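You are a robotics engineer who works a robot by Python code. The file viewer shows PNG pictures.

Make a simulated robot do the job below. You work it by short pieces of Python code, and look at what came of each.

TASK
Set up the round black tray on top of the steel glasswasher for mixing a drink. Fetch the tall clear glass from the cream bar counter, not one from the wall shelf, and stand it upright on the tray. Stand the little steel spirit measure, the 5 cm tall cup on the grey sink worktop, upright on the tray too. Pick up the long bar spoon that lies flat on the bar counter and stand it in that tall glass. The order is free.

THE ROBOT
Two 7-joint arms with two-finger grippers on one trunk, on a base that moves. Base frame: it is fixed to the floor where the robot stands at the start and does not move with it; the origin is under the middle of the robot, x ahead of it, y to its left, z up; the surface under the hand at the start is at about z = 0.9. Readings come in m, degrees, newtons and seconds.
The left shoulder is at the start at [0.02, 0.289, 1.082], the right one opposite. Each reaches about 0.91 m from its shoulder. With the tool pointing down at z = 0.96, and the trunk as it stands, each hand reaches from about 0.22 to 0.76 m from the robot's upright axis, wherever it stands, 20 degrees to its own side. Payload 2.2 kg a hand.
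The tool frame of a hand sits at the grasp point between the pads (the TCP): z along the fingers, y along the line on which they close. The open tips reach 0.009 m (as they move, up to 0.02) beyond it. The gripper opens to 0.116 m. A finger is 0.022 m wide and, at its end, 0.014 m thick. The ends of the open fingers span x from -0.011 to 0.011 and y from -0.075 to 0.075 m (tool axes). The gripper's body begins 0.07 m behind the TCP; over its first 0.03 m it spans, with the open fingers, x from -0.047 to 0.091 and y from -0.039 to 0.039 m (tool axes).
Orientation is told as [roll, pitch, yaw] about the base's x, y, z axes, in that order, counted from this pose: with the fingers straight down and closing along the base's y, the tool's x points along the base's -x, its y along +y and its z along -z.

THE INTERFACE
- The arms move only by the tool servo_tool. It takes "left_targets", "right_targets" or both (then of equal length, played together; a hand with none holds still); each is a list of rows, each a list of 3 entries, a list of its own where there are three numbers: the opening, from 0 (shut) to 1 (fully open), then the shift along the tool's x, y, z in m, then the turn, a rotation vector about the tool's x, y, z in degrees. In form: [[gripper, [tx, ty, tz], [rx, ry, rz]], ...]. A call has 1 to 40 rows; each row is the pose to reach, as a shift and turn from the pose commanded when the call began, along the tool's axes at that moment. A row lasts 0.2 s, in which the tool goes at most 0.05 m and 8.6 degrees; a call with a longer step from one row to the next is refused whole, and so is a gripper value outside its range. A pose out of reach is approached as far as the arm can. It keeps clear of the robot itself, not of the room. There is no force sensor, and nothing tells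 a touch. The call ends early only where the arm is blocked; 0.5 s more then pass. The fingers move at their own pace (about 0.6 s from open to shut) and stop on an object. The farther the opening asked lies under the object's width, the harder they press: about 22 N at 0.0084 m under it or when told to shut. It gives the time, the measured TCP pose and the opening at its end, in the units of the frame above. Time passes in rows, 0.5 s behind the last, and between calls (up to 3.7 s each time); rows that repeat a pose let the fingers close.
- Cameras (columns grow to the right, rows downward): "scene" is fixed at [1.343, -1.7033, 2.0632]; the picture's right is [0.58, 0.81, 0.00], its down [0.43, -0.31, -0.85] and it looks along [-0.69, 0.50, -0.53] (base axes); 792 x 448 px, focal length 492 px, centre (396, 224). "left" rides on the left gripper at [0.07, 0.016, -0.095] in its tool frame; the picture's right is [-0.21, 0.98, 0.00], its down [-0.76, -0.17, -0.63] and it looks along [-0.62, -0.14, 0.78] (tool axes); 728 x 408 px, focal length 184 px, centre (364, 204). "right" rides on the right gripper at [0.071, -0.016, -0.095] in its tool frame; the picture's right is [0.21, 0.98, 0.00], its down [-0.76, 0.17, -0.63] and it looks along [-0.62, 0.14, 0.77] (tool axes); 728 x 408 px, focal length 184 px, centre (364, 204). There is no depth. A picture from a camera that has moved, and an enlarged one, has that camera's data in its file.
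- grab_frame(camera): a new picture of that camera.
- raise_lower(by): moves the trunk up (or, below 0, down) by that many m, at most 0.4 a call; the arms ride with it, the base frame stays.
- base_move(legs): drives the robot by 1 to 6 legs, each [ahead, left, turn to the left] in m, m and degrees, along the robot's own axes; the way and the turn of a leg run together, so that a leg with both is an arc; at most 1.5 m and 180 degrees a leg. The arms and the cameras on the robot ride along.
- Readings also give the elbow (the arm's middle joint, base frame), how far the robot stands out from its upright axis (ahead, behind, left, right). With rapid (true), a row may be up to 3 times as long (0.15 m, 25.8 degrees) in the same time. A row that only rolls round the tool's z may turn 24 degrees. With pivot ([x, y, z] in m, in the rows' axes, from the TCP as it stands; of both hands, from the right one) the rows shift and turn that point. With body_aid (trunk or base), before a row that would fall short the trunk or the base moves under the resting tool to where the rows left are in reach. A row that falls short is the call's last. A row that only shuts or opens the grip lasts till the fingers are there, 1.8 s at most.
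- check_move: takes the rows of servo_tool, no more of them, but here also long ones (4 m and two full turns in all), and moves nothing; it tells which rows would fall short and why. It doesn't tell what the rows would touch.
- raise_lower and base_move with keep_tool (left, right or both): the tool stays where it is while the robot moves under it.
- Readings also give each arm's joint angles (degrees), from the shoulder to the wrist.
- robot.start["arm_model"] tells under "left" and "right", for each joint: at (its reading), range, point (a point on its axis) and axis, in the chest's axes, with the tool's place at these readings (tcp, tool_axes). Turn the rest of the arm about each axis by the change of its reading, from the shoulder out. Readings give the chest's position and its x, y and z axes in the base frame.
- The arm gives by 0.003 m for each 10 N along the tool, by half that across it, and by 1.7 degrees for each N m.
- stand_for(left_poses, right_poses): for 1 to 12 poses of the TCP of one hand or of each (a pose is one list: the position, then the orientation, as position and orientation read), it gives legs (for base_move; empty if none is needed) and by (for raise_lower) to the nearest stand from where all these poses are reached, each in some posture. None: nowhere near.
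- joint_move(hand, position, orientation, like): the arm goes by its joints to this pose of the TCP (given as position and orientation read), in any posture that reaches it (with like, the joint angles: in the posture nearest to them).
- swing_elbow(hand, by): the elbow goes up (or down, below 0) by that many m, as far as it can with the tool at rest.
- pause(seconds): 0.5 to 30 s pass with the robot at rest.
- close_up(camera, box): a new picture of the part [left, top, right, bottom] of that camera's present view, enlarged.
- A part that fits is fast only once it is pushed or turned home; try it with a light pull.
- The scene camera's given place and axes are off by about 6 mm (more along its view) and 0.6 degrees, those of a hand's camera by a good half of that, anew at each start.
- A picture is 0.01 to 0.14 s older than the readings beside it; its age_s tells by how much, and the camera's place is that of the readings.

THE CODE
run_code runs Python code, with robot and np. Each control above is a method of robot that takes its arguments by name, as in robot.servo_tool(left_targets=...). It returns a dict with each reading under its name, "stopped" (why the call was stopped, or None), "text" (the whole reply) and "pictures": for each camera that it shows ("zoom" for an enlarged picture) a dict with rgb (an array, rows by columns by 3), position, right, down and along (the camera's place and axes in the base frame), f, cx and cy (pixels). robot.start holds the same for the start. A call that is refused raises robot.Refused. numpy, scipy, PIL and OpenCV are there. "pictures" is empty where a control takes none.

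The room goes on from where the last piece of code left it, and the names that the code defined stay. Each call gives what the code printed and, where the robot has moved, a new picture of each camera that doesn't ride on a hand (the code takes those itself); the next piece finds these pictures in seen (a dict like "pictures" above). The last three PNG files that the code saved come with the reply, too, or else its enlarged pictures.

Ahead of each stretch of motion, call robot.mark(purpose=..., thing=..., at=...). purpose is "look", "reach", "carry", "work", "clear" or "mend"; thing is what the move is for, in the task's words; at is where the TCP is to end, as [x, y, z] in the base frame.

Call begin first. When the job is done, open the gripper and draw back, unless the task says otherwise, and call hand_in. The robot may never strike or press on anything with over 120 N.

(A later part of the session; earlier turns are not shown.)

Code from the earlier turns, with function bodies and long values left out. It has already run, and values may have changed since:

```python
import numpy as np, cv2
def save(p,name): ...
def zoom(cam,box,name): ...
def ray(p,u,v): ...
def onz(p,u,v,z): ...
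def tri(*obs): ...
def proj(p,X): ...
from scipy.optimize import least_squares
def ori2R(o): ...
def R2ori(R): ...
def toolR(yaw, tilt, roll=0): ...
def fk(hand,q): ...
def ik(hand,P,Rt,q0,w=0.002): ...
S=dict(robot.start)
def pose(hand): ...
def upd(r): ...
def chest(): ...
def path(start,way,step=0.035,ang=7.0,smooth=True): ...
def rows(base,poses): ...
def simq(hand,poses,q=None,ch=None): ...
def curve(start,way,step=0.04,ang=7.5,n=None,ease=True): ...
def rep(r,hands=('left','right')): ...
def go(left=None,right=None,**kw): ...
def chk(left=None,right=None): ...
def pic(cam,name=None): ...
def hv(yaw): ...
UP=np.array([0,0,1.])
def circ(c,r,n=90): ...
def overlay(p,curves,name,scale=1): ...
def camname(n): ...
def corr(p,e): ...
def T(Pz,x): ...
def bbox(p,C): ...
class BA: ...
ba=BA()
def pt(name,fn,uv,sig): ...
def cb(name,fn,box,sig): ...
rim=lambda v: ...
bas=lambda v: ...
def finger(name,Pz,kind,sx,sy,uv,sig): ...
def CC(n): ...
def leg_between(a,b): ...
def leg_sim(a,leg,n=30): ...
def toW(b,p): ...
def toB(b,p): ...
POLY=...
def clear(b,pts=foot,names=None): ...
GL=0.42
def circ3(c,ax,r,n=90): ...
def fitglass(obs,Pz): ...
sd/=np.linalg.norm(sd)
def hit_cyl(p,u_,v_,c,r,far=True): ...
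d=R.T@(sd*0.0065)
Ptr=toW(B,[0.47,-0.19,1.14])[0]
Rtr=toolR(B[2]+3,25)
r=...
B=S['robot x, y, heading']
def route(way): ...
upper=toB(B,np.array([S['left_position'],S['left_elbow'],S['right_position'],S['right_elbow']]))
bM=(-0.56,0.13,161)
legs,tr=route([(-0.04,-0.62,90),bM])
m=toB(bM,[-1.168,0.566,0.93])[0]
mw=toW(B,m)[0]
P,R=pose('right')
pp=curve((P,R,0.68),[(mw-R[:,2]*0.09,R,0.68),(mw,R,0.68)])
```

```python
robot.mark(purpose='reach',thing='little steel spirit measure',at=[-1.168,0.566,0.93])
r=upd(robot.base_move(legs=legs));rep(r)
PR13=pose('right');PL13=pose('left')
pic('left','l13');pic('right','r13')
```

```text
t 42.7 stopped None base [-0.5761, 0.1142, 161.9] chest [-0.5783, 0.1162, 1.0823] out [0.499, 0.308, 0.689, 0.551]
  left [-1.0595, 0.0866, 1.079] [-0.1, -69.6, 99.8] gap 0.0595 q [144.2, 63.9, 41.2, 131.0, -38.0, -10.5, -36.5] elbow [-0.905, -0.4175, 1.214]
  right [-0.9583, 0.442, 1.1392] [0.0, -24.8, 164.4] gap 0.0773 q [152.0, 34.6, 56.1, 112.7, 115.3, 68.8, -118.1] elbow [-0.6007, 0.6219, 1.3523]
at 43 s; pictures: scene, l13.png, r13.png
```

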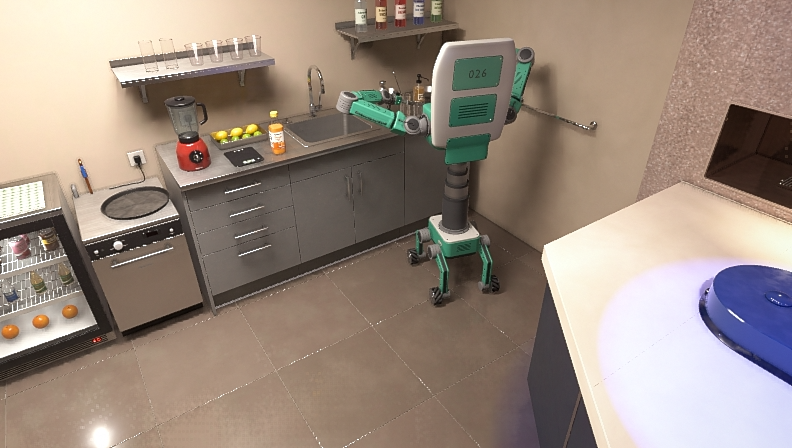

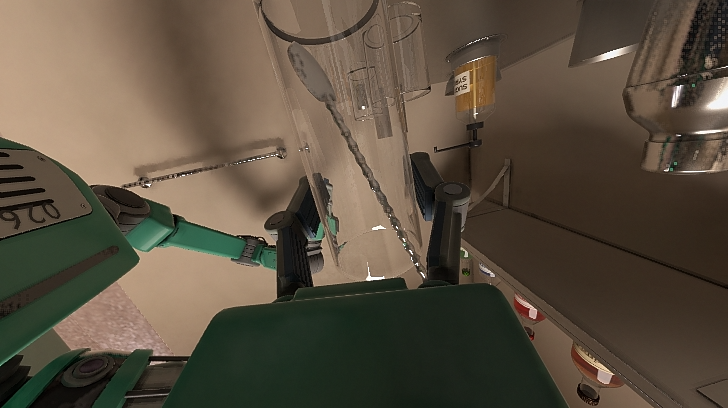

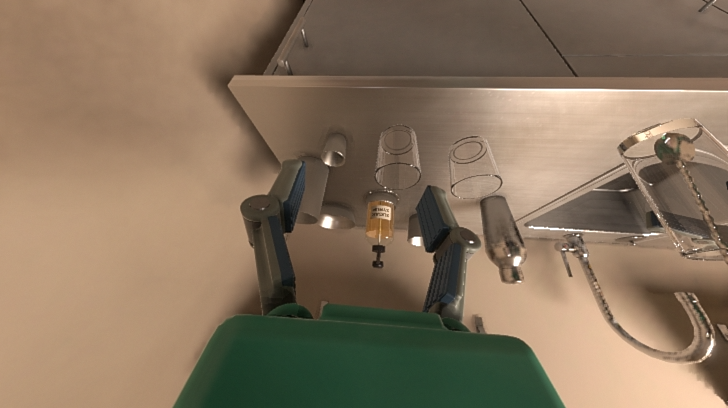

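```python
zoom('right',[295,115,375,180],'zr_m13');zoom('right',[215,60,435,230],'zr_m13w');zoom('right',[600,105,728,275],'zr_g13')
```

```text
zr_m13 (408, 728, 3) {'position': array([-0.8529,  0.431 ,  1.195 ]), 'right': array([-0.0732, -0.9935, -0.0876]), 'down': array([-0.4489, -0.0456,  0.8925]), 'along': array([-0.8906,  0.1047, -0.4426]), 'f': np.float64(1157.2), 'cx': np.float64(546.0), 'cy': np.float64(558.6), 'age_s': np.float64(0.041)}
zr_m13w (408, 728, 3) {'position': array([-0.8529,  0.431 ,  1.195 ]), 'right': array([-0.0732, -0.9935, -0.0876]), 'down': array([-0.4489, -0.0456,  0.8925]), 'along': array([-0.8906,  0.1047, -0.4426]), 'f': np.float64(442.5), 'cx': np.float64(457.6), 'cy': np.float64(345.6), 'age_s': np.float64(0.041)}
zr_g13 (408, 728, 3) {'position': array([-0.8529,  0.431 ,  1.195 ]), 'right': array([-0.0732, -0.9935, -0.0876]), 'down': array([-0.4489, -0.0456,  0.8925]), 'along': array([-0.8906,  0.1047, -0.4426]), 'f': np.float64(442.5), 'cx': np.float64(-145.6), 'cy': np.float64(237.6), 'age_s': np.float64(0.041)}
at 43 s; pictures: zr_m13.png, zr_m13w.png, zr_g13.png
```

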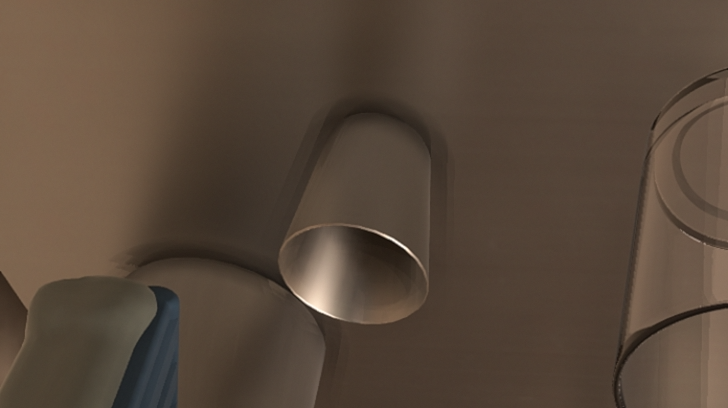

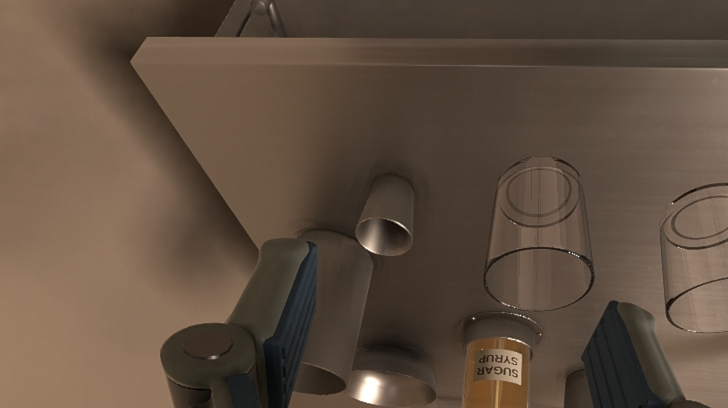

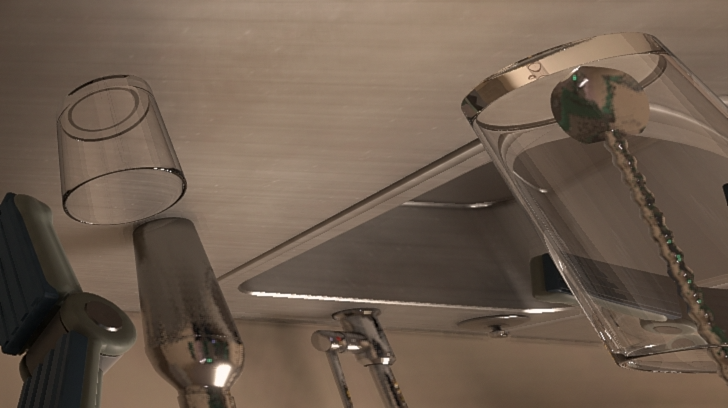

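```python
ba.add('meas',[-1.168,0.566,0.9,0.05,0.022,0.017],np.array([.05,.05,.03,.003,.01,.01]))
mr=lambda v:circ([*v['meas'][:2],v['meas'][2]+v['meas'][3]],v['meas'][4]);mb=lambda v:circ(v['meas'][:3],v['meas'][5])
cb('zr_m13',mr,(278,430,222,325),2);cb('zr_m13',mb,(None,431,112,None),3);cb('z_m',mr,(428,483,262,280),1.5);cb('z_m',mb,(432,474,None,337),2)
ba.add('wc',[-1.05,0.69,0.9],0.05);pt('zr_m13w',lambda v:v['wc'],(130,62),1.5);pt('z_m',lambda v:v['wc'],(677,329),2)
V=ba.solve()
print('tumbler',onz(CC('zr_m13w'),539,279,0.99),'tin',onz(CC('z_m'),456,283,V['meas'][2]))
```

```text
left [ 0.2016  0.9669 -0.1975 -0.775  -0.1589  0.1868] +- [0.2968 0.6459 1.0181 0.1409 0.09   0.1026]
right [-0.6594 -1.7545  2.4508  0.3275 -0.0634  0.0671] +- [0.267  0.5832 0.9689 0.1087 0.0683 0.0678]
scene [-3.0812  0.5568 -0.6505 -0.1614 -0.1252 -0.0264] +- [3.2377 3.7243 3.1275 0.0765 0.0687 0.1102]
disc [ 0.0131  0.0606 -0.0377] +- [0.0005 0.0005 0.0008]
tip [0.0109 0.0658 0.0093] +- [0.0003 0.0006 0.0008]
rear [ 0.0096  0.0516 -0.0292] +- [0.001  0.0008 0.0012]
glass [0.4648 0.227  0.9023 0.1476 0.0321 0.0297] +- [0.0004 0.0006 0.0018 0.0017 0.0002 0.0007]
spend [ 0.9842 -0.41    0.9013] +- [0.0007 0.0013 0.0017]
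spbowl [ 0.9177 -0.662   0.9033] +- [0.0019 0.0026 0.0025]
seam [ 0.8975 -0.6872  0.8985] +- [0.0006 0.0008 0.0017]
sptip [ 0.9117 -0.6815  0.9054] +- [0.0008 0.0009 0.0022]
spneck [ 0.921  -0.6484  0.9047] +- [0.0008 0.0011 0.0028]
disc2 [ 0.0116  0.0341 -0.0207] +- [0.0006 0.0005 0.0011]
tip2 [0.0109 0.0116 0.0198] +- [0.0003 0.0004 0.0011]
rear2 [ 0.0105  0.0217 -0.0197] +- [0.0004 0.0004 0.0009]
meas [-1.126   0.5319  0.9104  0.051   0.0233  0.0174] +- [0.0029 0.0012 0.003  0.0013 0.0004 0.0009]
wc [-1.0141  0.6883  0.9111] +- [0.0025 0.0034 0.0034]
[('zr_g2', [1.5, -1.3]), ('zr_glass_c', [-1.6, -1.5, 1.9, -0.3]), ('zl_g2_c', [-2.3, 0.3, 0.0, 0.4]), ('zr_spoon', [-0.3, -2.0]), ('zl_fb', [0.7, 1.6]), ('zr_fa', [-2.0, 0.4]), ('zr_fa', [-1.5, 0.9]), ('zr_fb', [-6.6, -1.1]), ('zr_fb', [-2.7, 0.1]), ('zr_fb', [-1.9, -0.5]), ('zr_fb', [-2.2, -1.1]), ('zr_sp6', [2.4, 0.2]), ('zr_sp6', [2.7, -0.1])]
tumbler [-1.1365  0.4082  0.99  ] tin [-1.2164  0.6147  0.9104]
at 43 s; pictures: none, as the robot has not moved
```

```python
P,R=pose('right');Rm=toolR(163,25)
Gm=np.array([*V['meas'][:2],V['meas'][2]+0.035])
robot.mark(purpose='reach',thing='little steel spirit measure',at=[float(x) for x in Gm])
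pre=Gm-Rm[:,2]*0.075
pp=curve((P,R,0.68),[(pre+[0.055,-0.025,0.065],Rm,0.68),(pre,Rm,0.68)],step=0.035)
if chk(right=pp):
    r=go(right=pp);PR14=pose('right')
    pic('right','r14');zoom('right',[310,110,430,230],'zr_m14')
```

```text
every row is in reach
t 45.5 stopped None base [-0.5756, 0.1141, 161.9] chest [-0.5787, 0.1164, 1.0834] out [0.644, 0.308, 0.688, 0.526]
  left [-1.0594, 0.086, 1.0795] [0.1, -69.6, 99.6] gap 0.0595 q [144.3, 63.9, 41.1, 131.0, -38.1, -10.4, -36.4] elbow [-0.9034, -0.4112, 1.2168]
  right [-1.097, 0.5234, 1.0132] [0.1, -25.0, 163.1] gap 0.0773 q [130.2, 29.0, 49.9, 92.4, 104.5, 57.0, -126.9] elbow [-0.7044, 0.6263, 1.2806]
zr_m14 (408, 728, 3) {'position': array([-0.9922,  0.5084,  1.0701]), 'right': array([-0.0964, -0.9914, -0.0886]), 'down': array([-0.4481, -0.0363,  0.8932]), 'along': array([-0.8888,  0.1258, -0.4406]), 'f': np.float64(626.8), 'cx': np.float64(343.6), 'cy': np.float64(319.6), 'age_s': np.float64(0.029)}
at 46 s; pictures: scene, r14.png, zr_m14.png
```

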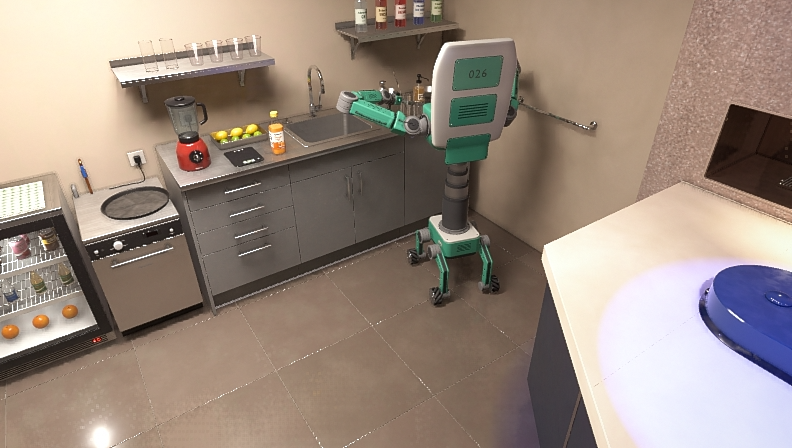

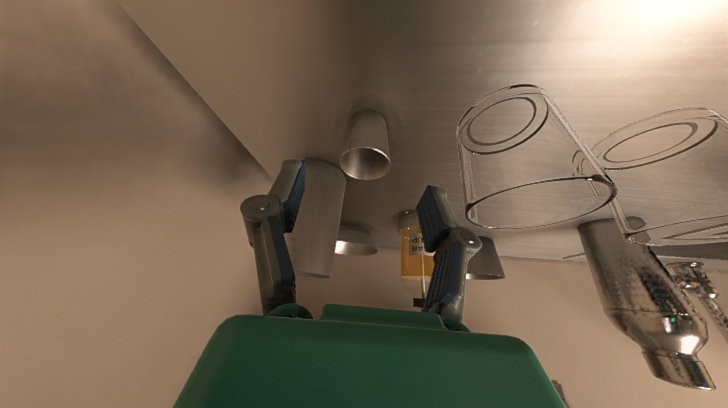

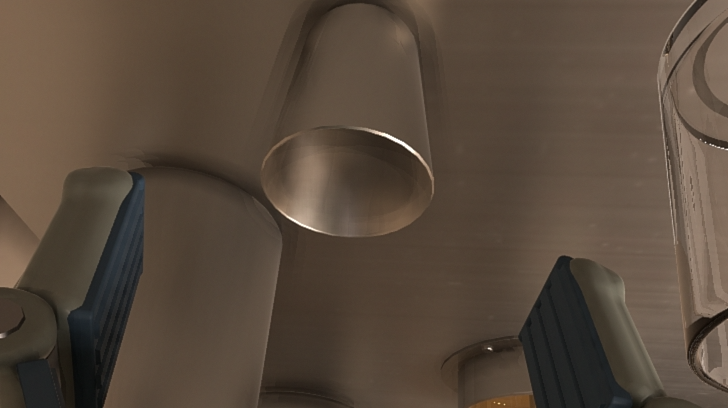

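```python
def fm(x):
    v={'meas':x};r=[]
    for nm,fn,box in [('zr_m13',mr,(278,430,222,325)),('zr_m13',mb,(None,431,112,None)),('zr_m14',mr,(261,435,125,238)),('zr_m14',mb,(None,418,3,None))]:
        b=bbox(CC(nm),fn(v));r+=[(b[i]-box[i]) for i in range(4) if box[i] is not None]
    return r
o=least_squares(fm,V['meas'],x_scale=0.001);print(o.x,o.fun.round(1));mh=o.x
cb('zr_m14',mr,(261,435,125,238),2);cb('zr_m14',mb,(None,418,3,None),3)
import io,contextlib
V=ba.solve(verbose=False);print(V['meas'],V['wc'],V['scene'],V['right']);print([(n,a.round(1)) for n,a in ba.res[-8:]])
```

```text
[-1.1232  0.5306  0.9131  0.0508  0.0229  0.0165] [ 1.4  0.2  1.2 -0.6  0.4  1.3 -1.5  0.2 -0.5  0.  -0.5 -1.2]
[-1.1248  0.5309  0.9118  0.0509  0.0231  0.017 ] [-1.014   0.6875  0.9118] [-2.4666  1.0942 -0.6436 -0.1405 -0.1379 -0.0169] [-0.7482 -1.8293  2.7194  0.3078 -0.0318  0.0728]
[('zr_m13_c', array([ 0.6,  0.3,  0.5, -0.2])), ('zr_m13_c', array([0.5, 0.3])), ('z_m_c', array([0.5, 0.3, 0.3, 0.1])), ('z_m_c', array([ 0.3, -0.7, -0.3])), ('zr_m13w', array([0.1, 0. ])), ('z_m', array([ 0.3, -0. ])), ('zr_m14_c', array([-0.8, -0.1, -0.1,  0. ])), ('zr_m14_c', array([ 0. , -0.3]))]
at 46 s; pictures: none, as the robot has not moved
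```

```python
Gm=np.array([-1.1243,0.5308,0.945]);P,R=pose('right')
pp=curve((P,R,0.68),[(Gm,Rm,0.62)],step=0.025)+[(Gm,Rm,0.62),(Gm,Rm,0.22)]
r=go(right=pp);PR15=pose('right')
pic('right','r15');zoom('right',[280,120,450,260],'zr_m15')
```

```text
t 47.8 stopped None base [-0.5757, 0.1141, 161.9] chest [-0.5787, 0.1164, 1.0835] out [0.672, 0.308, 0.688, 0.51]
  left [-1.0591, 0.086, 1.0797] [0.1, -69.6, 99.6] gap 0.0595 q [144.3, 63.9, 41.0, 131.1, -38.1, -10.4, -36.4] elbow [-0.9034, -0.4112, 1.2168]
  right [-1.1222, 0.5312, 0.9468] [0.1, -25.2, 163.2] gap 0.0356 q [123.3, 26.1, 46.9, 88.6, 100.8, 50.4, -125.5] elbow [-0.7365, 0.6215, 1.2497]
zr_m15 (408, 728, 3) {'position': array([-1.0183,  0.5158,  1.0029]), 'right': array([-0.0973, -0.9912, -0.0891]), 'down': array([-0.447 , -0.0364,  0.8937]), 'along': array([-0.8892,  0.1268, -0.4396]), 'f': np.float64(537.3), 'cx': np.float64(361.1), 'cy': np.float64(244.8), 'age_s': np.float64(0.045)}
at 48 s; pictures: scene, r15.png, zr_m15.png
```

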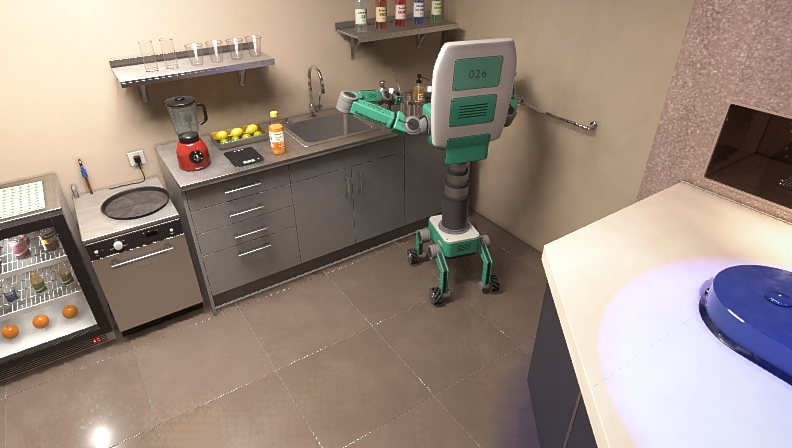

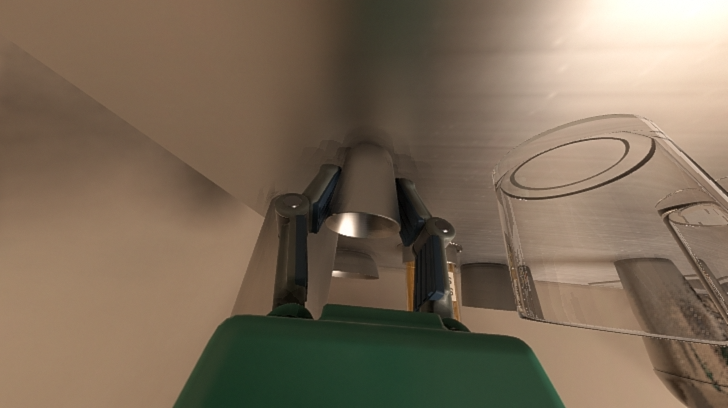

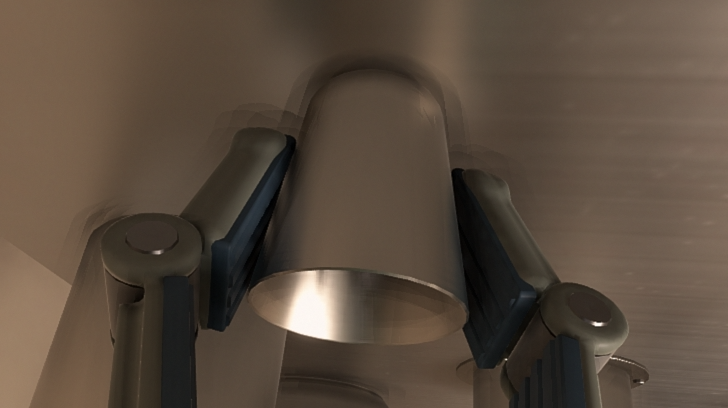

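```python
zoom('scene',[0,150,330,390],'z_w');zoom('scene',[90,270,250,360],'z_wf');zoom('scene',[140,85,300,200],'z_bl')
```

```text
z_w (448, 792, 3) {'position': array([ 1.343 , -1.7033,  2.0632]), 'right': array([0.5845, 0.8114, 0.    ]), 'down': array([ 0.4304, -0.31  , -0.8477]), 'along': array([-0.6879,  0.4955, -0.5304]), 'f': np.float64(917.9), 'cx': np.float64(739.2), 'cy': np.float64(138.1), 'age_s': np.float64(0.051)}
z_wf (448, 792, 3) {'position': array([ 1.343 , -1.7033,  2.0632]), 'right': array([0.5845, 0.8114, 0.    ]), 'down': array([ 0.4304, -0.31  , -0.8477]), 'along': array([-0.6879,  0.4955, -0.5304]), 'f': np.float64(2434.1), 'cx': np.float64(1514.7), 'cy': np.float64(-226.4), 'age_s': np.float64(0.051)}
z_bl (448, 792, 3) {'position': array([ 1.343 , -1.7033,  2.0632]), 'right': array([0.5845, 0.8114, 0.    ]), 'down': array([ 0.4304, -0.31  , -0.8477]), 'along': array([-0.6879,  0.4955, -0.5304]), 'f': np.float64(1915.6), 'cx': np.float64(1081.6), 'cy': np.float64(541.5), 'age_s': np.float64(0.051)}
at 48 s; pictures: z_w.png, z_wf.png, z_bl.png
```

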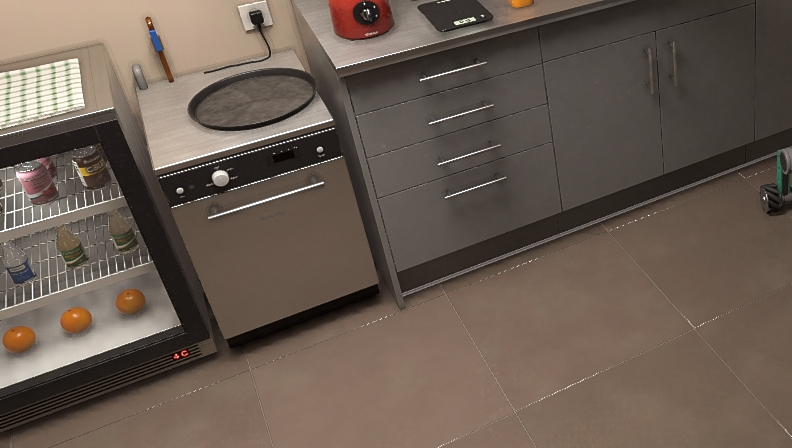

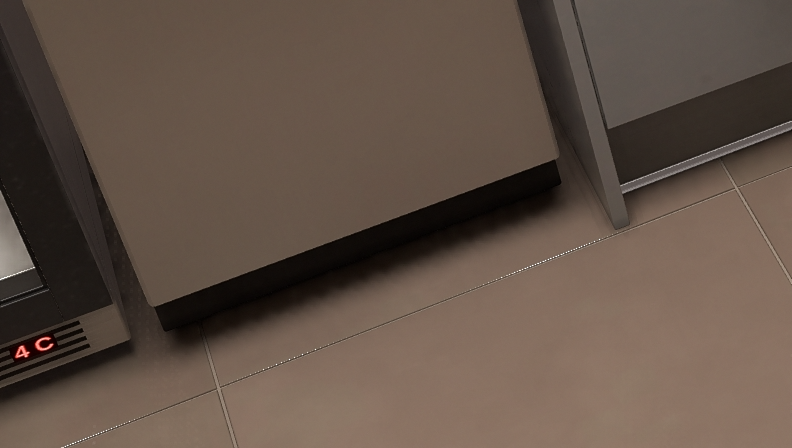

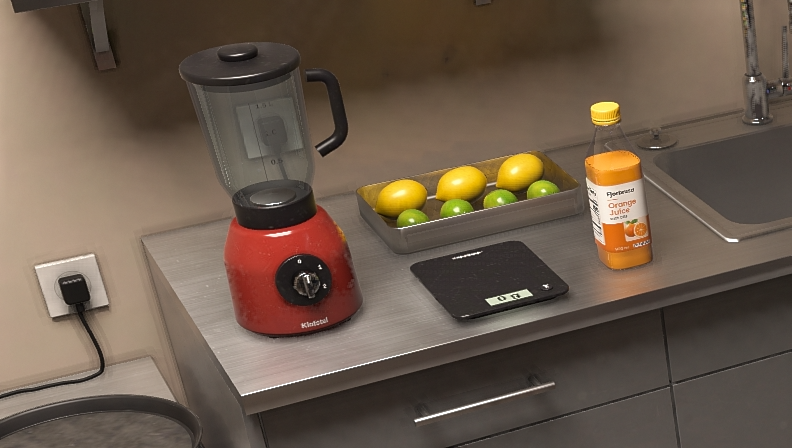

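```python
zw=0.912
print('worktop corner',onz(CC('z_bl'),241,398,zw),'back',onz(CC('z_bl'),141,236,zw),'front far',onz(CC('z_bl'),790,256,zw))
print('blender',onz(CC('z_bl'),300,305,zw),'juice',onz(CC('z_bl'),625,258,zw))
print('sink foot',onz(CC('z_wf'),615,229,0),'fridge foot',onz(CC('z_wf'),130,342,0.01),'washer foot',onz(CC('z_wf'),165,331,0.01),onz(CC('z_wf'),561,183,0.01))
for z in (0.06,0.08,0.1): print(z,'door bottom',onz(CC('z_wf'),155,307,z),onz(CC('z_wf'),557,158,z))
for z in (0.68,0.70,0.72,0.74): print(z,'washer',onz(CC('z_tray'),120,428,z),onz(CC('z_tray'),626,285,z),onz(CC('z_tray'),512,88,z),'tray',onz(CC('z_tray'),402,232,z))
for z in (0.84,0.87,0.9): print(z,'fridge',onz(CC('z_w'),114,108,z),onz(CC('z_w'),104,42,z))
def fitm(obs,Pz):
    def f(x):
        rimc=T(Pz,x[:3]);bc=T(Pz,x[3:]);ax=rimc-bc;r=[(np.linalg.norm(ax)-0.0509)/0.0005]
        for nm,kind,box in obs:
            C=circ3(rimc,ax,0.0231) if kind=='rim' else circ3(bc,ax,0.017)
            b=bbox(CC(nm),C);r+=[(b[i]-box[i])/2 for i in range(4) if box[i] is not None]
        return r
    x0=np.r_[Pz[1].T@[0,0,0.016],Pz[1].T@[0,0,-0.035]];o=least_squares(f,x0,x_scale=0.001);print(np.round(o.fun,1));return o.x
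xm=fitm([('zr_m15','rim',(248,469,268,346)),('zr_m15','base',(None,444,68,None))],PR15);print(T(PR15,xm[:3]),T(PR15,xm[3:]))
```

```text
worktop corner [-1.0546 -1.3145  0.912 ] back [-1.6812 -1.2906  0.912 ] front far [-1.0408 -0.5292  0.912 ]
blender [-1.2929 -1.1689  0.912 ] juice [-1.1768 -0.7303  0.912 ]
sink foot [-1.1152 -1.3051  0.    ] fridge foot [-1.2424 -1.8246  0.01  ] washer foot [-1.2378 -1.7882  0.01  ] [-1.2256 -1.3345  0.01  ]
0.06 door bottom [-1.2229 -1.7879  0.06  ] [-1.212  -1.3332  0.06  ]
0.08 door bottom [-1.1972 -1.7871  0.08  ] [-1.1865 -1.337   0.08  ]
0.1 door bottom [-1.1716 -1.7862  0.1   ] [-1.161  -1.3407  0.1   ]
0.68 washer [-1.2294 -1.7946  0.68  ] [-1.2203 -1.3306  0.68  ] [-1.766  -1.3141  0.68  ] tray [-1.4744 -1.4949  0.68  ]
0.7 washer [-1.1922 -1.7933  0.7   ] [-1.1832 -1.336   0.7   ] [-1.721  -1.3197  0.7   ] tray [-1.4337 -1.498   0.7   ]
0.72 washer [-1.155  -1.7921  0.72  ] [-1.1461 -1.3414  0.72  ] [-1.676  -1.3254  0.72  ] tray [-1.3929 -1.501   0.72  ]
0.74 washer [-1.1178 -1.7908  0.74  ] [-1.1091 -1.3468  0.74  ] [-1.6311 -1.3311  0.74  ] tray [-1.3522 -1.5041  0.74  ]
0.84 fridge [-1.324  -1.8286  0.84  ] [-1.7935 -1.8082  0.84  ]
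0.87 fridge [-1.2585 -1.8256  0.87  ] [-1.7166 -1.8057  0.87  ]
0.9 fridge [-1.1931 -1.8226  0.9   ] [-1.6396 -1.8032  0.9   ]
[ 0.5 -0.8  0.6  0.  -0.7  0.1  0.6]
[-1.1259  0.5315  0.963 ] [-1.1255  0.5316  0.9118]
at 48 s; pictures: none, as the robot has not moved
```

```python
GR=0.22
B=S['robot x, y, heading'];P,R=pose('right')
Pc=toW(B,[0.46,-0.17,1.06])[0]
robot.mark(purpose='carry',thing='little steel spirit measure',at=[float(x) for x in Pc])
pp=curve((P,R,GR),[(P+[0.008,-0.002,0.035],Rm,GR),(P+[0.06,-0.025,0.095],Rm,GR),(Pc,Rm,GR)],step=0.035)
if chk(right=pp):
    r=go(right=pp);PR16=pose('right');zoom('right',[280,120,450,260],'zr_m16')
B=S['robot x, y, heading']
bT=(-0.80,-1.61,179)
legs,tr=route([(-0.46,-0.55,179),(-0.52,-1.49,179),bT]);print(legs)
def body(h):
    c,Rc=chest();pts=fk(h,S[h+'_joint angles'])[2]@Rc.T+c
    return np.r_[np.linspace(pts[3],pts[5],6),np.linspace(pts[5],S[h+'_position'],4)]
up=toB(B,np.r_[body('left'),body('right')])
POLY['sink']=[(-1.055,-1.315),(-1.014,0.69),(-1.8,0.70),(-1.8,-1.31)];POLY['fridge']=[(-1.2,-1.82),(-1.2,-2.6),(-1.8,-2.6),(-1.8,-1.82)]
OB={'blender':(-1.293,-1.169,0.11),'juice':(-1.177,-0.73,0.045),'tumb':(-1.165,0.28,0.045),'tap':(-1.42,-0.3,0.05)}
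for b in tr[1::2]:
    W=toW(b,up);print(np.round(b,2),clear(b,names=['sink','washer','fridge','counter']),{n:round(np.linalg.norm(W[:,:2]-o[:2],axis=1).min()-o[2],2) for n,o in OB.items()})
```

```text
every row is in reach
t 49.9 stopped None base [-0.5756, 0.114, 161.8] chest [-0.5778, 0.1148, 1.082] out [0.498, 0.308, 0.688, 0.526]
  left [-1.0592, 0.0859, 1.0795] [0.1, -69.6, 99.6] gap 0.0595 q [144.1, 63.8, 41.2, 130.9, -38.0, -10.4, -36.5] elbow [-0.8996, -0.4128, 1.2132]
  right [-0.9596, 0.4165, 1.0587] [-0.1, -25.1, 162.6] gap 0.0356 q [147.4, 30.0, 52.7, 120.1, 106.7, 60.1, -104.4] elbow [-0.6364, 0.6099, 1.3482]
zr_m16 (408, 728, 3) {'position': array([-0.8554,  0.3998,  1.1147]), 'right': array([-0.1072, -0.9899, -0.0923]), 'down': array([-0.4483, -0.0347,  0.8932]), 'along': array([-0.8874,  0.1371, -0.44  ]), 'f': np.float64(537.3), 'cx': np.float64(361.1), 'cy': np.float64(244.8), 'age_s': np.float64(0.027)}
[[-0.22556160131149477, 0.6378151482918333, 17.19999999999999], [0.04358559965833705, 0.9409039778332448, 0.0], [0.2778630658713156, 0.12486839722120642, 0.0]]
[ -0.57  -0.05 166.1 ] {'counter': 0.583, 'sink': 0.148, 'washer': 1.134, 'fridge': 1.651} {'blender': np.float64(0.6), 'juice': np.float64(0.3), 'tumb': np.float64(0.16), 'tap': np.float64(0.36)}
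[ -0.54  -0.22 170.4 ] {'counter': 0.57, 'sink': 0.186, 'washer': 0.96, 'fridge': 1.474} {'blender': np.float64(0.52), 'juice': np.float64(0.26), 'tumb': np.float64(0.28), 'tap': np.float64(0.35)}
[ -0.51  -0.39 174.7 ] {'counter': 0.547, 'sink': 0.239, 'washer': 0.803, 'fridge': 1.306} {'blender': np.float64(0.48), 'juice': np.float64(0.23), 'tumb': np.float64(0.46), 'tap': np.float64(0.44)}
[ -0.46  -0.55 179.  ] {'counter': 0.528, 'sink': 0.304, 'washer': 0.679, 'fridge': 1.156} {'blender': np.float64(0.44), 'juice': np.float64(0.22), 'tumb': np.float64(0.58), 'tap': np.float64(0.46)}
[ -0.48  -0.78 179.  ] {'counter': 0.636, 'sink': 0.293, 'washer': 0.5, 'fridge': 0.938} {'blender': np.float64(0.31), 'juice': np.float64(0.23), 'tumb': np.float64(0.74), 'tap': np.float64(0.53)}
[ -0.49  -1.02 179.  ] {'counter': 0.801, 'sink': 0.283, 'washer': 0.388, 'fridge': 0.731} {'blender': np.float64(0.24), 'juice': np.float64(0.21), 'tumb': np.float64(0.93), 'tap': np.float64(0.67)}
[ -0.5   -1.25 179.  ] {'counter': 0.99, 'sink': 0.273, 'washer': 0.366, 'fridge': 0.547} {'blender': np.float64(0.23), 'juice': np.float64(0.37), 'tumb': np.float64(1.13), 'tap': np.float64(0.82)}
[ -0.52  -1.49 179.  ] {'counter': 1.181, 'sink': 0.263, 'washer': 0.351, 'fridge': 0.419} {'blender': np.float64(0.24), 'juice': np.float64(0.5), 'tumb': np.float64(1.34), 'tap': np.float64(0.97)}
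[ -0.59  -1.52 179.  ] {'counter': 1.248, 'sink': 0.193, 'washer': 0.281, 'fridge': 0.343} {'blender': np.float64(0.19), 'juice': np.float64(0.47), 'tumb': np.float64(1.35), 'tap': np.float64(0.94)}
[ -0.66  -1.55 179.  ] {'counter': 1.316, 'sink': 0.125, 'washer': 0.211, 'fridge': 0.268} {'blender': np.float64(0.16), 'juice': np.float64(0.44), 'tumb': np.float64(1.37), 'tap': np.float64(0.92)}
[ -0.73  -1.58 179.  ] {'counter': 1.384, 'sink': 0.07, 'washer': 0.141, 'fridge': 0.194} {'blender': np.float64(0.15), 'juice': np.float64(0.42), 'tumb': np.float64(1.38), 'tap': np.float64(0.91)}
[ -0.8   -1.61 179.  ] {'counter': 1.452, 'sink': 0.075, 'washer': 0.072, 'fridge': 0.121} {'blender': np.float64(0.14), 'juice': np.float64(0.42), 'tumb': np.float64(1.4), 'tap': np.float64(0.9)}
at 50 s; pictures: scene, zr_m16.png
```

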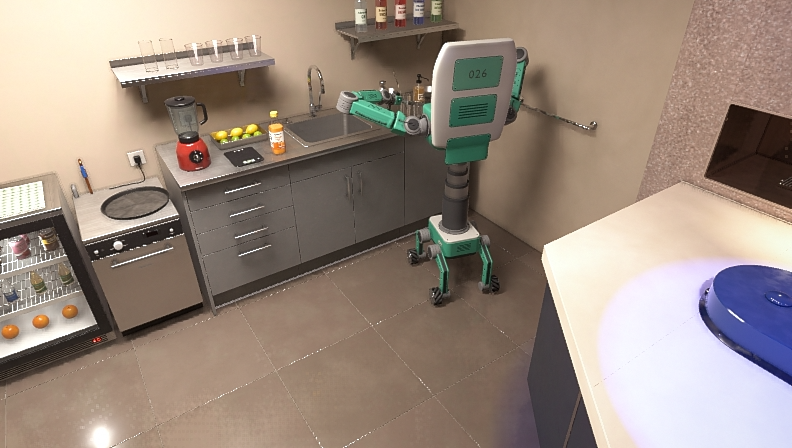

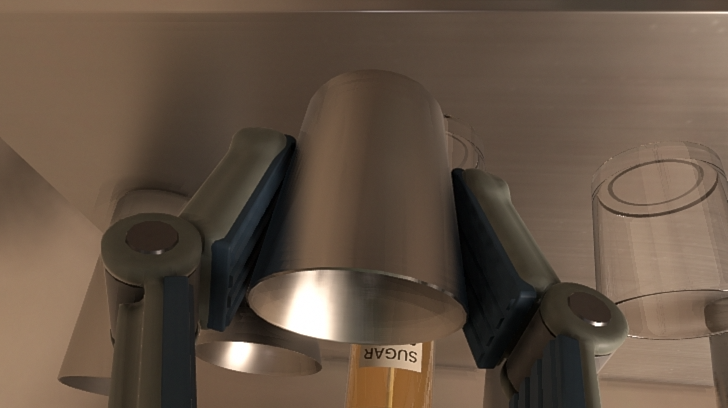

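```python
bT=(-0.785,-1.61,179)
B=S['robot x, y, heading']
def asnow(p): return toW(B,toB(bT,p))[0]
dh=B[2]-bT[2]
for yw in (-30,-42):
    tg=asnow([-1.41,-1.56,0.813]);Rl=toolR(B[2]+yw,70)
    pp=curve((*pose('left'),GL),[(tg+[0,0,0.12],Rl,GL),(tg,Rl,GL)]);pp+=curve(pp[-1],[(tg-hv(B[2]+yw)*0.09+0.04*UP,Rl,1)])
    chk(left=pp)
    for q,e,el in simq('left',pp)[::4]: print(q.round(0),round(e,3),toB(B,el).round(2))
tg=asnow([-1.41,-1.44,0.745]);Rr=toolR(B[2]+10,25)
pp=curve((*pose('right'),GR),[(tg+[0,0,0.1],Rr,GR),(tg,Rr,GR)]);chk(right=pp)
for q,e,el in simq('right',pp)[::3]: print(q.round(0),round(e,3),toB(B,el).round(2))
```

```text
every row is in reach
[142.  59.  42. 129. -37.  -6. -35.] 0.0 [[0.17 0.59 1.23]]
[135.  24.  39. 116. -22.  21. -30.] 0.0 [[0.28 0.42 1.31]]
[124.  -4.  34. 100.   3.  40. -29.] 0.0 [[0.34 0.25 1.26]]
[107.  -7.  30.  92.  -4.  49. -28.] 0.0 [[0.37 0.23 1.16]]
[116.  -1.  31. 114.  -3.  60. -28.] 0.0 [[0.36 0.27 1.22]]
every row is in reach
[141.  59.  43. 129. -37.  -7. -36.] 0.0 [[0.17 0.59 1.23]]
[131.  29.  43. 114. -28.  14. -31.] 0.0 [[0.28 0.45 1.28]]
[119.   6.  39.  98. -14.  31. -30.] 0.0 [[0.35 0.31 1.24]]
[102.   4.  37.  90. -23.  38. -30.] 0.0 [[0.38 0.29 1.14]]
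[112.  13.  34. 112. -22.  47. -33.] 0.0 [[0.36 0.35 1.19]]
every row is in reach
[ 145.   29.   52.  117.  105.   59. -106.] 0.0 [[ 0.23 -0.44  1.34]]
[ 131.   24.   48.  103.   99.   51. -114.] 0.0 [[ 0.29 -0.42  1.29]]
[ 117.   20.   46.   92.   93.   43. -119.] 0.0 [[ 0.34 -0.39  1.22]]
[ 106.   16.   41.   87.   82.   35. -112.] 0.0 [[ 0.37 -0.37  1.16]]
at 50 s; pictures: scene
```

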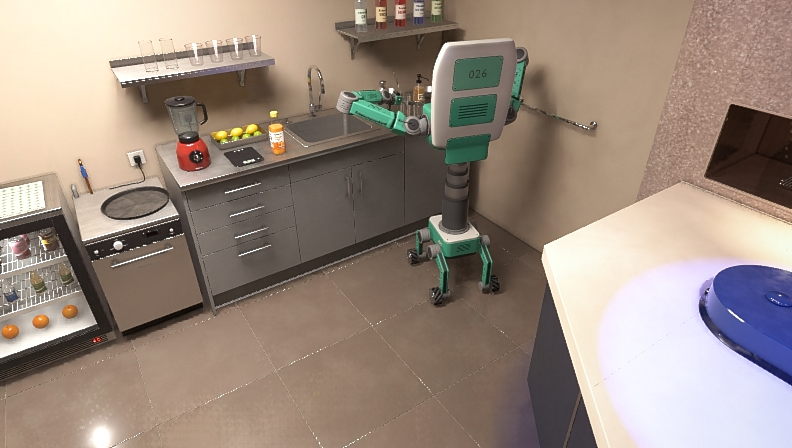

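```python
def boxd(p,lo,hi): return np.linalg.norm(np.maximum(np.maximum(np.array(lo)-p,p-np.array(hi)),0),axis=-1)
def armclear(h,poses,back):
    c,Rc=chest();m={'blender':9,'sinkunit':9,'fridge':9}
    for (q,e,el),ps_ in zip(simq(h,poses),poses):
        pts=fk(h,q)[2]@Rc.T+c
        L=back(np.r_[np.linspace(pts[1],pts[3],8),np.linspace(pts[3],pts[5],10),np.linspace(pts[5],ps_[0],6)])
        d=np.linalg.norm(L[:,:2]-[-1.293,-1.169],axis=1)-np.where(L[:,2]<1.08,0.1,0.075);d=np.hypot(d,np.maximum(L[:,2]-1.31,0))
        m['blender']=min(m['blender'],d.min());m['sinkunit']=min(m['sinkunit'],boxd(L,[-1.8,-1.315,0],[-1.055,0.7,0.912]).min());m['fridge']=min(m['fridge'],boxd(L,[-1.8,-2.6,0],[-1.2,-1.815,0.89]).min())
    return {k:round(float(v),3) for k,v in m.items()},round(e,3)
for bT in [(-0.785,-1.61,179),(-0.79,-1.68,171),(-0.79,-1.72,165),(-0.80,-1.75,160)]:
    back=lambda p:toW(bT,toB(B,p));dh=B[2]-bT[2]
    tg=asnow([-1.41,-1.56,0.813]);Rl=toolR(dh+152,70)
    pp=curve((*pose('left'),GL),[(tg+[0,0,0.12],Rl,GL),(tg,Rl,GL)]);pp+=curve(pp[-1],[(tg-hv(dh+152)*0.09+0.04*UP,Rl,1)])
    tg=asnow([-1.40,-1.445,0.745]);Rr=toolR(dh+175,25)
    pq=curve((*pose('right'),GR),[(tg+[0,0,0.1],Rr,GR),(tg,Rr,GR)])
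    print(bT,'L',armclear('left',pp,back),'R',armclear('right',pq,back),clear(bT,names=['sink','washer','fridge']));chk(left=pp);chk(right=pq)
```

```text
(-0.785, -1.61, 179) L ({'blender': 0.308, 'sinkunit': 0.245, 'fridge': 0.13}, np.float64(0.0)) R ({'blender': 0.09, 'sinkunit': 0.119, 'fridge': 0.364}, np.float64(0.0)) {'sink': 0.075, 'washer': 0.087, 'fridge': 0.136}
every row is in reach
every row is in reach
(-0.79, -1.68, 171) L ({'blender': 0.308, 'sinkunit': 0.245, 'fridge': 0.131}, np.float64(0.0)) R ({'blender': 0.11, 'sinkunit': 0.122, 'fridge': 0.364}, np.float64(0.0)) {'sink': 0.113, 'washer': 0.062, 'fridge': 0.105}
every row is in reach
every row is in reach
(-0.79, -1.72, 165) L ({'blender': 0.308, 'sinkunit': 0.245, 'fridge': 0.131}, np.float64(0.0)) R ({'blender': 0.134, 'sinkunit': 0.125, 'fridge': 0.364}, np.float64(0.0)) {'sink': 0.138, 'washer': 0.052, 'fridge': 0.089}
every row is in reach
every row is in reach
(-0.8, -1.75, 160) L ({'blender': 0.308, 'sinkunit': 0.245, 'fridge': 0.132}, np.float64(0.0)) R ({'blender': 0.148, 'sinkunit': 0.127, 'fridge': 0.364}, np.float64(0.0)) {'sink': 0.156, 'washer': 0.037, 'fridge': 0.068}
every row is in reach
every row is in reach
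at 50 s; pictures: scene
```

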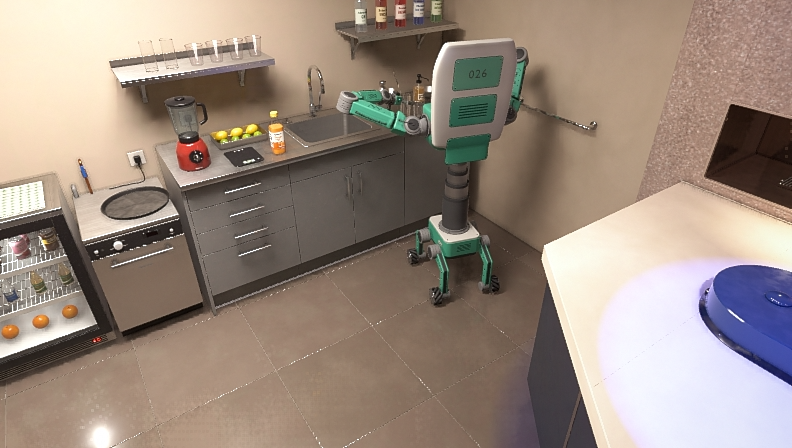

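```python
bT=(-0.775,-1.73,164)
legs,tr=route([(-0.47,-1.34,163),bT]);print(legs)
for b in tr[1::2]:
    W=toW(b,up);print(np.round(b,2),clear(b,names=['sink','washer','fridge']),{n:round(float(np.linalg.norm(W[:,:2]-o[:2],axis=1).min()-o[2]),2) for n,o in OB.items()})
robot.mark(purpose='carry',thing='tall clear glass with the bar spoon, and the spirit measure',at=[-1.40,-1.445,0.745])
r=upd(robot.base_move(legs=legs));rep(r)
PR17=pose('right');PL17=pose('left')
pic('left','l17');pic('right','r17')
```

```text
[[-0.540312630934305, 1.3540337181074544, 1.1999999999999886], [0.18167634059891016, 0.46057022244906565, 1.0]]
[ -0.55  -0.25 162.1 ] {'sink': 0.156, 'washer': 0.968, 'fridge': 1.478} {'blender': 0.46, 'juice': 0.22, 'tumb': 0.28, 'tap': 0.34}
[ -0.53  -0.61 162.4 ] {'sink': 0.189, 'washer': 0.638, 'fridge': 1.139} {'blender': 0.31, 'juice': 0.14, 'tumb': 0.6, 'tap': 0.46}
[ -0.5   -0.98 162.7 ] {'sink': 0.225, 'washer': 0.381, 'fridge': 0.811} {'blender': 0.23, 'juice': 0.25, 'tumb': 0.93, 'tap': 0.6}
[ -0.47  -1.34 163.  ] {'sink': 0.292, 'washer': 0.354, 'fridge': 0.538} {'blender': 0.29, 'juice': 0.4, 'tumb': 1.25, 'tap': 0.88}
[ -0.55  -1.44 163.25] {'sink': 0.247, 'washer': 0.278, 'fridge': 0.416} {'blender': 0.25, 'juice': 0.43, 'tumb': 1.3, 'tap': 0.92}
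[ -0.62  -1.53 163.5 ] {'sink': 0.202, 'washer': 0.202, 'fridge': 0.297} {'blender': 0.18, 'juice': 0.49, 'tumb': 1.36, 'tap': 0.98}
[ -0.7   -1.63 163.75] {'sink': 0.155, 'washer': 0.126, 'fridge': 0.186} {'blender': 0.15, 'juice': 0.53, 'tumb': 1.43, 'tap': 1.01}
[ -0.78  -1.73 164.  ] {'sink': 0.152, 'washer': 0.066, 'fridge': 0.101} {'blender': 0.19, 'juice': 0.56, 'tumb': 1.51, 'tap': 1.05}
t 60.1 stopped None base [-0.7548, -1.6989, 165.7] chest [-0.7588, -1.7008, 1.0823] out [0.498, 0.309, 0.689, 0.526]
  left [-1.2346, -1.7636, 1.0809] [-0.1, -69.6, 103.7] gap 0.0595 q [144.1, 63.9, 41.2, 130.9, -38.0, -10.5, -36.5] elbow [-1.0423, -2.2553, 1.2148]
  right [-1.1616, -1.4286, 1.0597] [0.0, -25.1, 166.8] gap 0.0356 q [147.4, 30.0, 52.7, 119.9, 106.7, 60.2, -104.6] elbow [-0.8474, -1.2115, 1.3483]
at 60 s; pictures: scene, l17.png, r17.png
```

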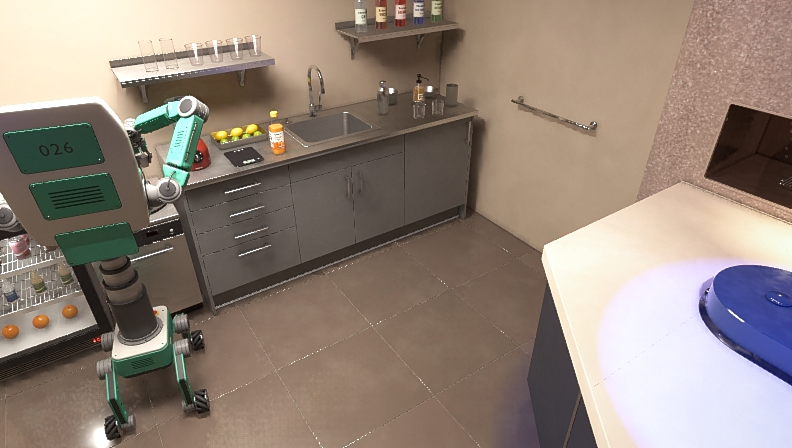

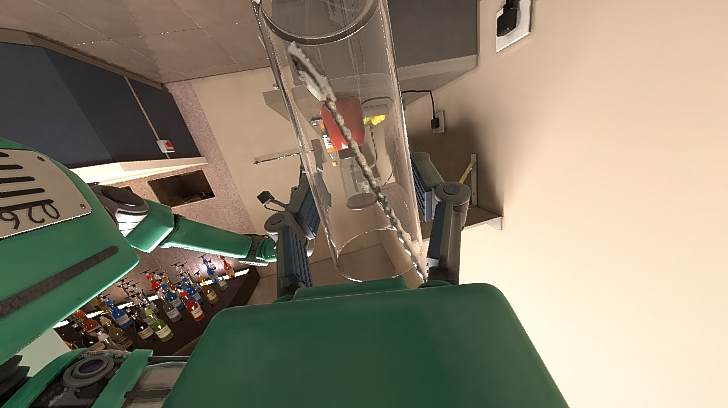

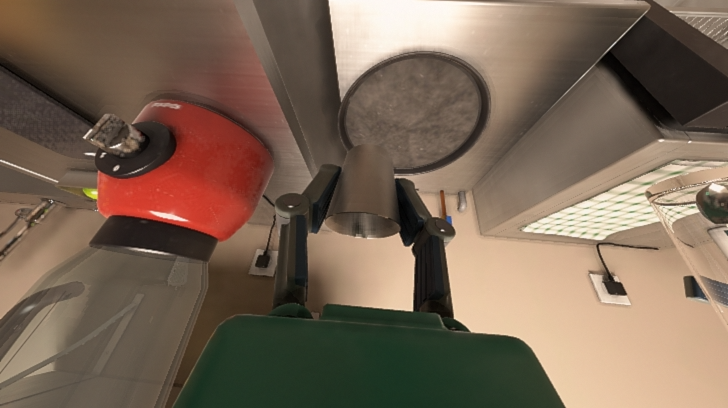

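```python
zoom('right',[320,40,510,190],'zr_t17');zoom('right',[440,0,700,215],'zr_t17b');zoom('scene',[130,90,260,260],'z_17')
```

```text
zr_t17 (408, 728, 3) {'position': array([-1.0578, -1.4356,  1.1156]), 'right': array([-0.0355, -0.9952, -0.0913]), 'down': array([-0.4453, -0.066 ,  0.8929]), 'along': array([-0.8946,  0.0724, -0.4408]), 'f': np.float64(501.5), 'cx': np.float64(225.3), 'cy': np.float64(446.1), 'age_s': np.float64(0.041)}
zr_t17b (408, 728, 3) {'position': array([-1.0578, -1.4356,  1.1156]), 'right': array([-0.0355, -0.9952, -0.0913]), 'down': array([-0.4453, -0.066 ,  0.8929]), 'along': array([-0.8946,  0.0724, -0.4408]), 'f': np.float64(349.9), 'cx': np.float64(37.2), 'cy': np.float64(387.1), 'age_s': np.float64(0.041)}
z_17 (448, 792, 3) {'position': array([ 1.343 , -1.7033,  2.0632]), 'right': array([0.5845, 0.8114, 0.    ]), 'down': array([ 0.4304, -0.31  , -0.8477]), 'along': array([-0.6879,  0.4955, -0.5304]), 'f': np.float64(1295.9), 'cx': np.float64(925.7), 'cy': np.float64(353.1), 'age_s': np.float64(0.048)}
at 60 s; pictures: zr_t17.png, zr_t17b.png, z_17.png
```

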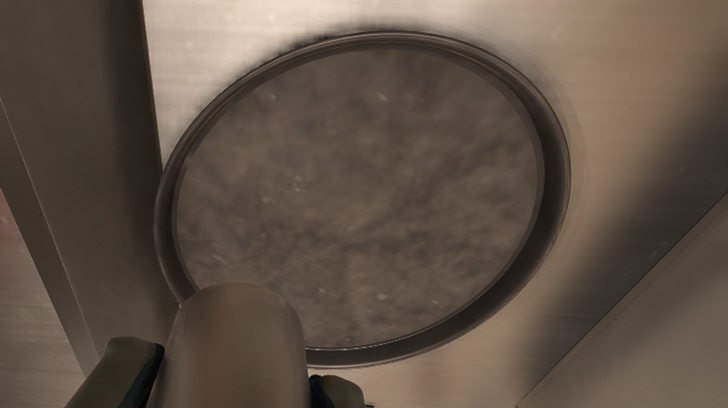

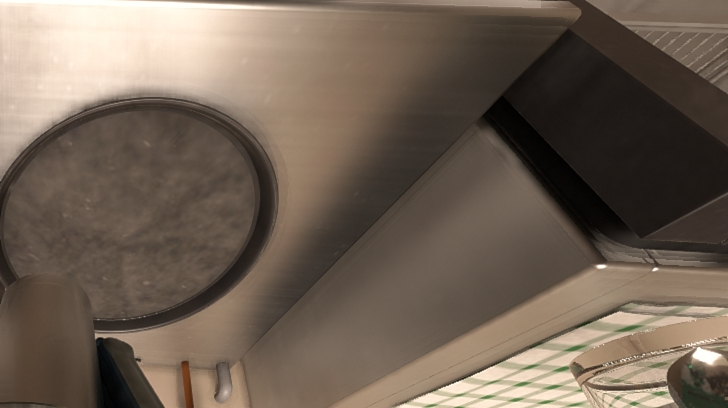

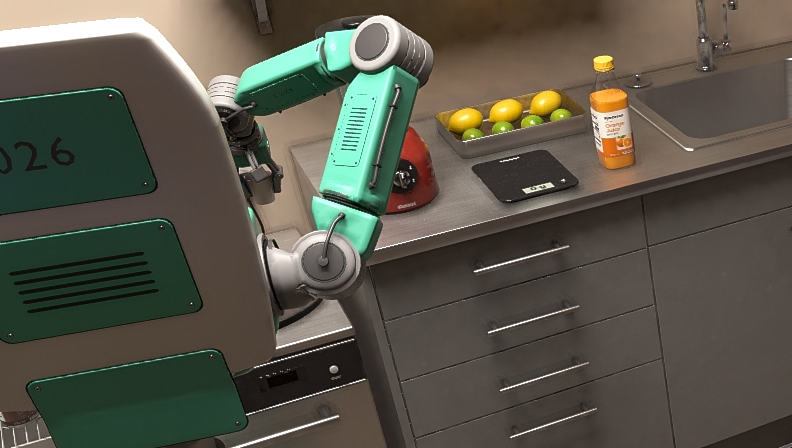

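```python
ba.add('tray',[-1.42,-1.5,0.705,0.022,0.178,0.155],np.array([.1,.1,.05,.01,.03,.03]))
tr_=lambda v:circ([*v['tray'][:2],v['tray'][2]+v['tray'][3]],v['tray'][4],200);tf_=lambda v:circ(v['tray'][:3],v['tray'][5],200)
cb('zr_t17',tr_,(153,571,None,368),1.5);cb('z_tray',tr_,(214,581,138,None),1.5)
cb('zr_t17',tf_,(176,538,None,348),2);cb('z_tray',tf_,(240,567,161,None),2)
ba.add('wfl',[-1.19,-1.79,0.7],0.1);pt('zr_t17b',lambda v:v['wfl'],(580,11),3);pt('z_tray',lambda v:v['wfl'],(120,426),3)
ba.add('pipe',[-1.72,-1.67,0.7],0.1);pt('zr_t17b',lambda v:v['pipe'],(185,362),2);pt('z_tray',lambda v:v['pipe'],(169,179),3)
V=ba.solve(verbose=False)
for k in('tray','wfl','pipe','scene','right','left'): print(k,V[k],ba.sd[k])
print([(n,a.round(1)) for n,a in ba.res[-8:]])
overlay(CC('zr_t17'),[tr_(V)[::3],tf_(V)[::3]],'o1');overlay(CC('z_tray'),[tr_(V)[::3],tf_(V)[::3]],'o2')
print('fridge corner',tri((CC('zr_t17b'),600,266),(CC('z_w'),113,108)))
```

```text
tray [-1.394  -1.4971  0.7255  0.0181  0.1741  0.1559] [0.0028 0.001  0.0031 0.0024 0.001  0.0011]
wfl [-1.1784 -1.7932  0.7173] [0.0017 0.0026 0.0032]
pipe [-1.6902 -1.6806  0.7164] [0.0125 0.0031 0.0072]
scene [-0.6725 -2.3675 -2.5571 -0.1739 -0.1984  0.1303] [2.6266 2.102  1.6206 0.0468 0.0512 0.0427]
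right [-0.6746 -1.8204  2.6571  0.3191 -0.0551  0.075 ] [0.2554 0.5637 0.9294 0.085  0.0626 0.0633]
left [ 0.2388  0.8623 -0.0179 -0.7972 -0.1694  0.1925] [0.2886 0.6406 0.9966 0.1366 0.0874 0.1023]
[('zr_t17_c', array([ 0.3, -0.1,  0.1])), ('z_tray_c', array([ 0. ,  0.3, -0.1])), ('zr_t17_c', array([ 0.2,  0. , -0.5])), ('z_tray_c', array([-0.1,  0.1, -0.3])), ('zr_t17b', array([-0.1, -0.1])), ('z_tray', array([-0.2, -0.1])), ('zr_t17b', array([-0.2, -0.4])), ('z_tray', array([-0.2, -0.2]))]
fridge corner (array([-1.2674, -1.8287,  0.8756]), [0.0015, 0.0015])
at 60 s; pictures: o1.png, o2.png
```

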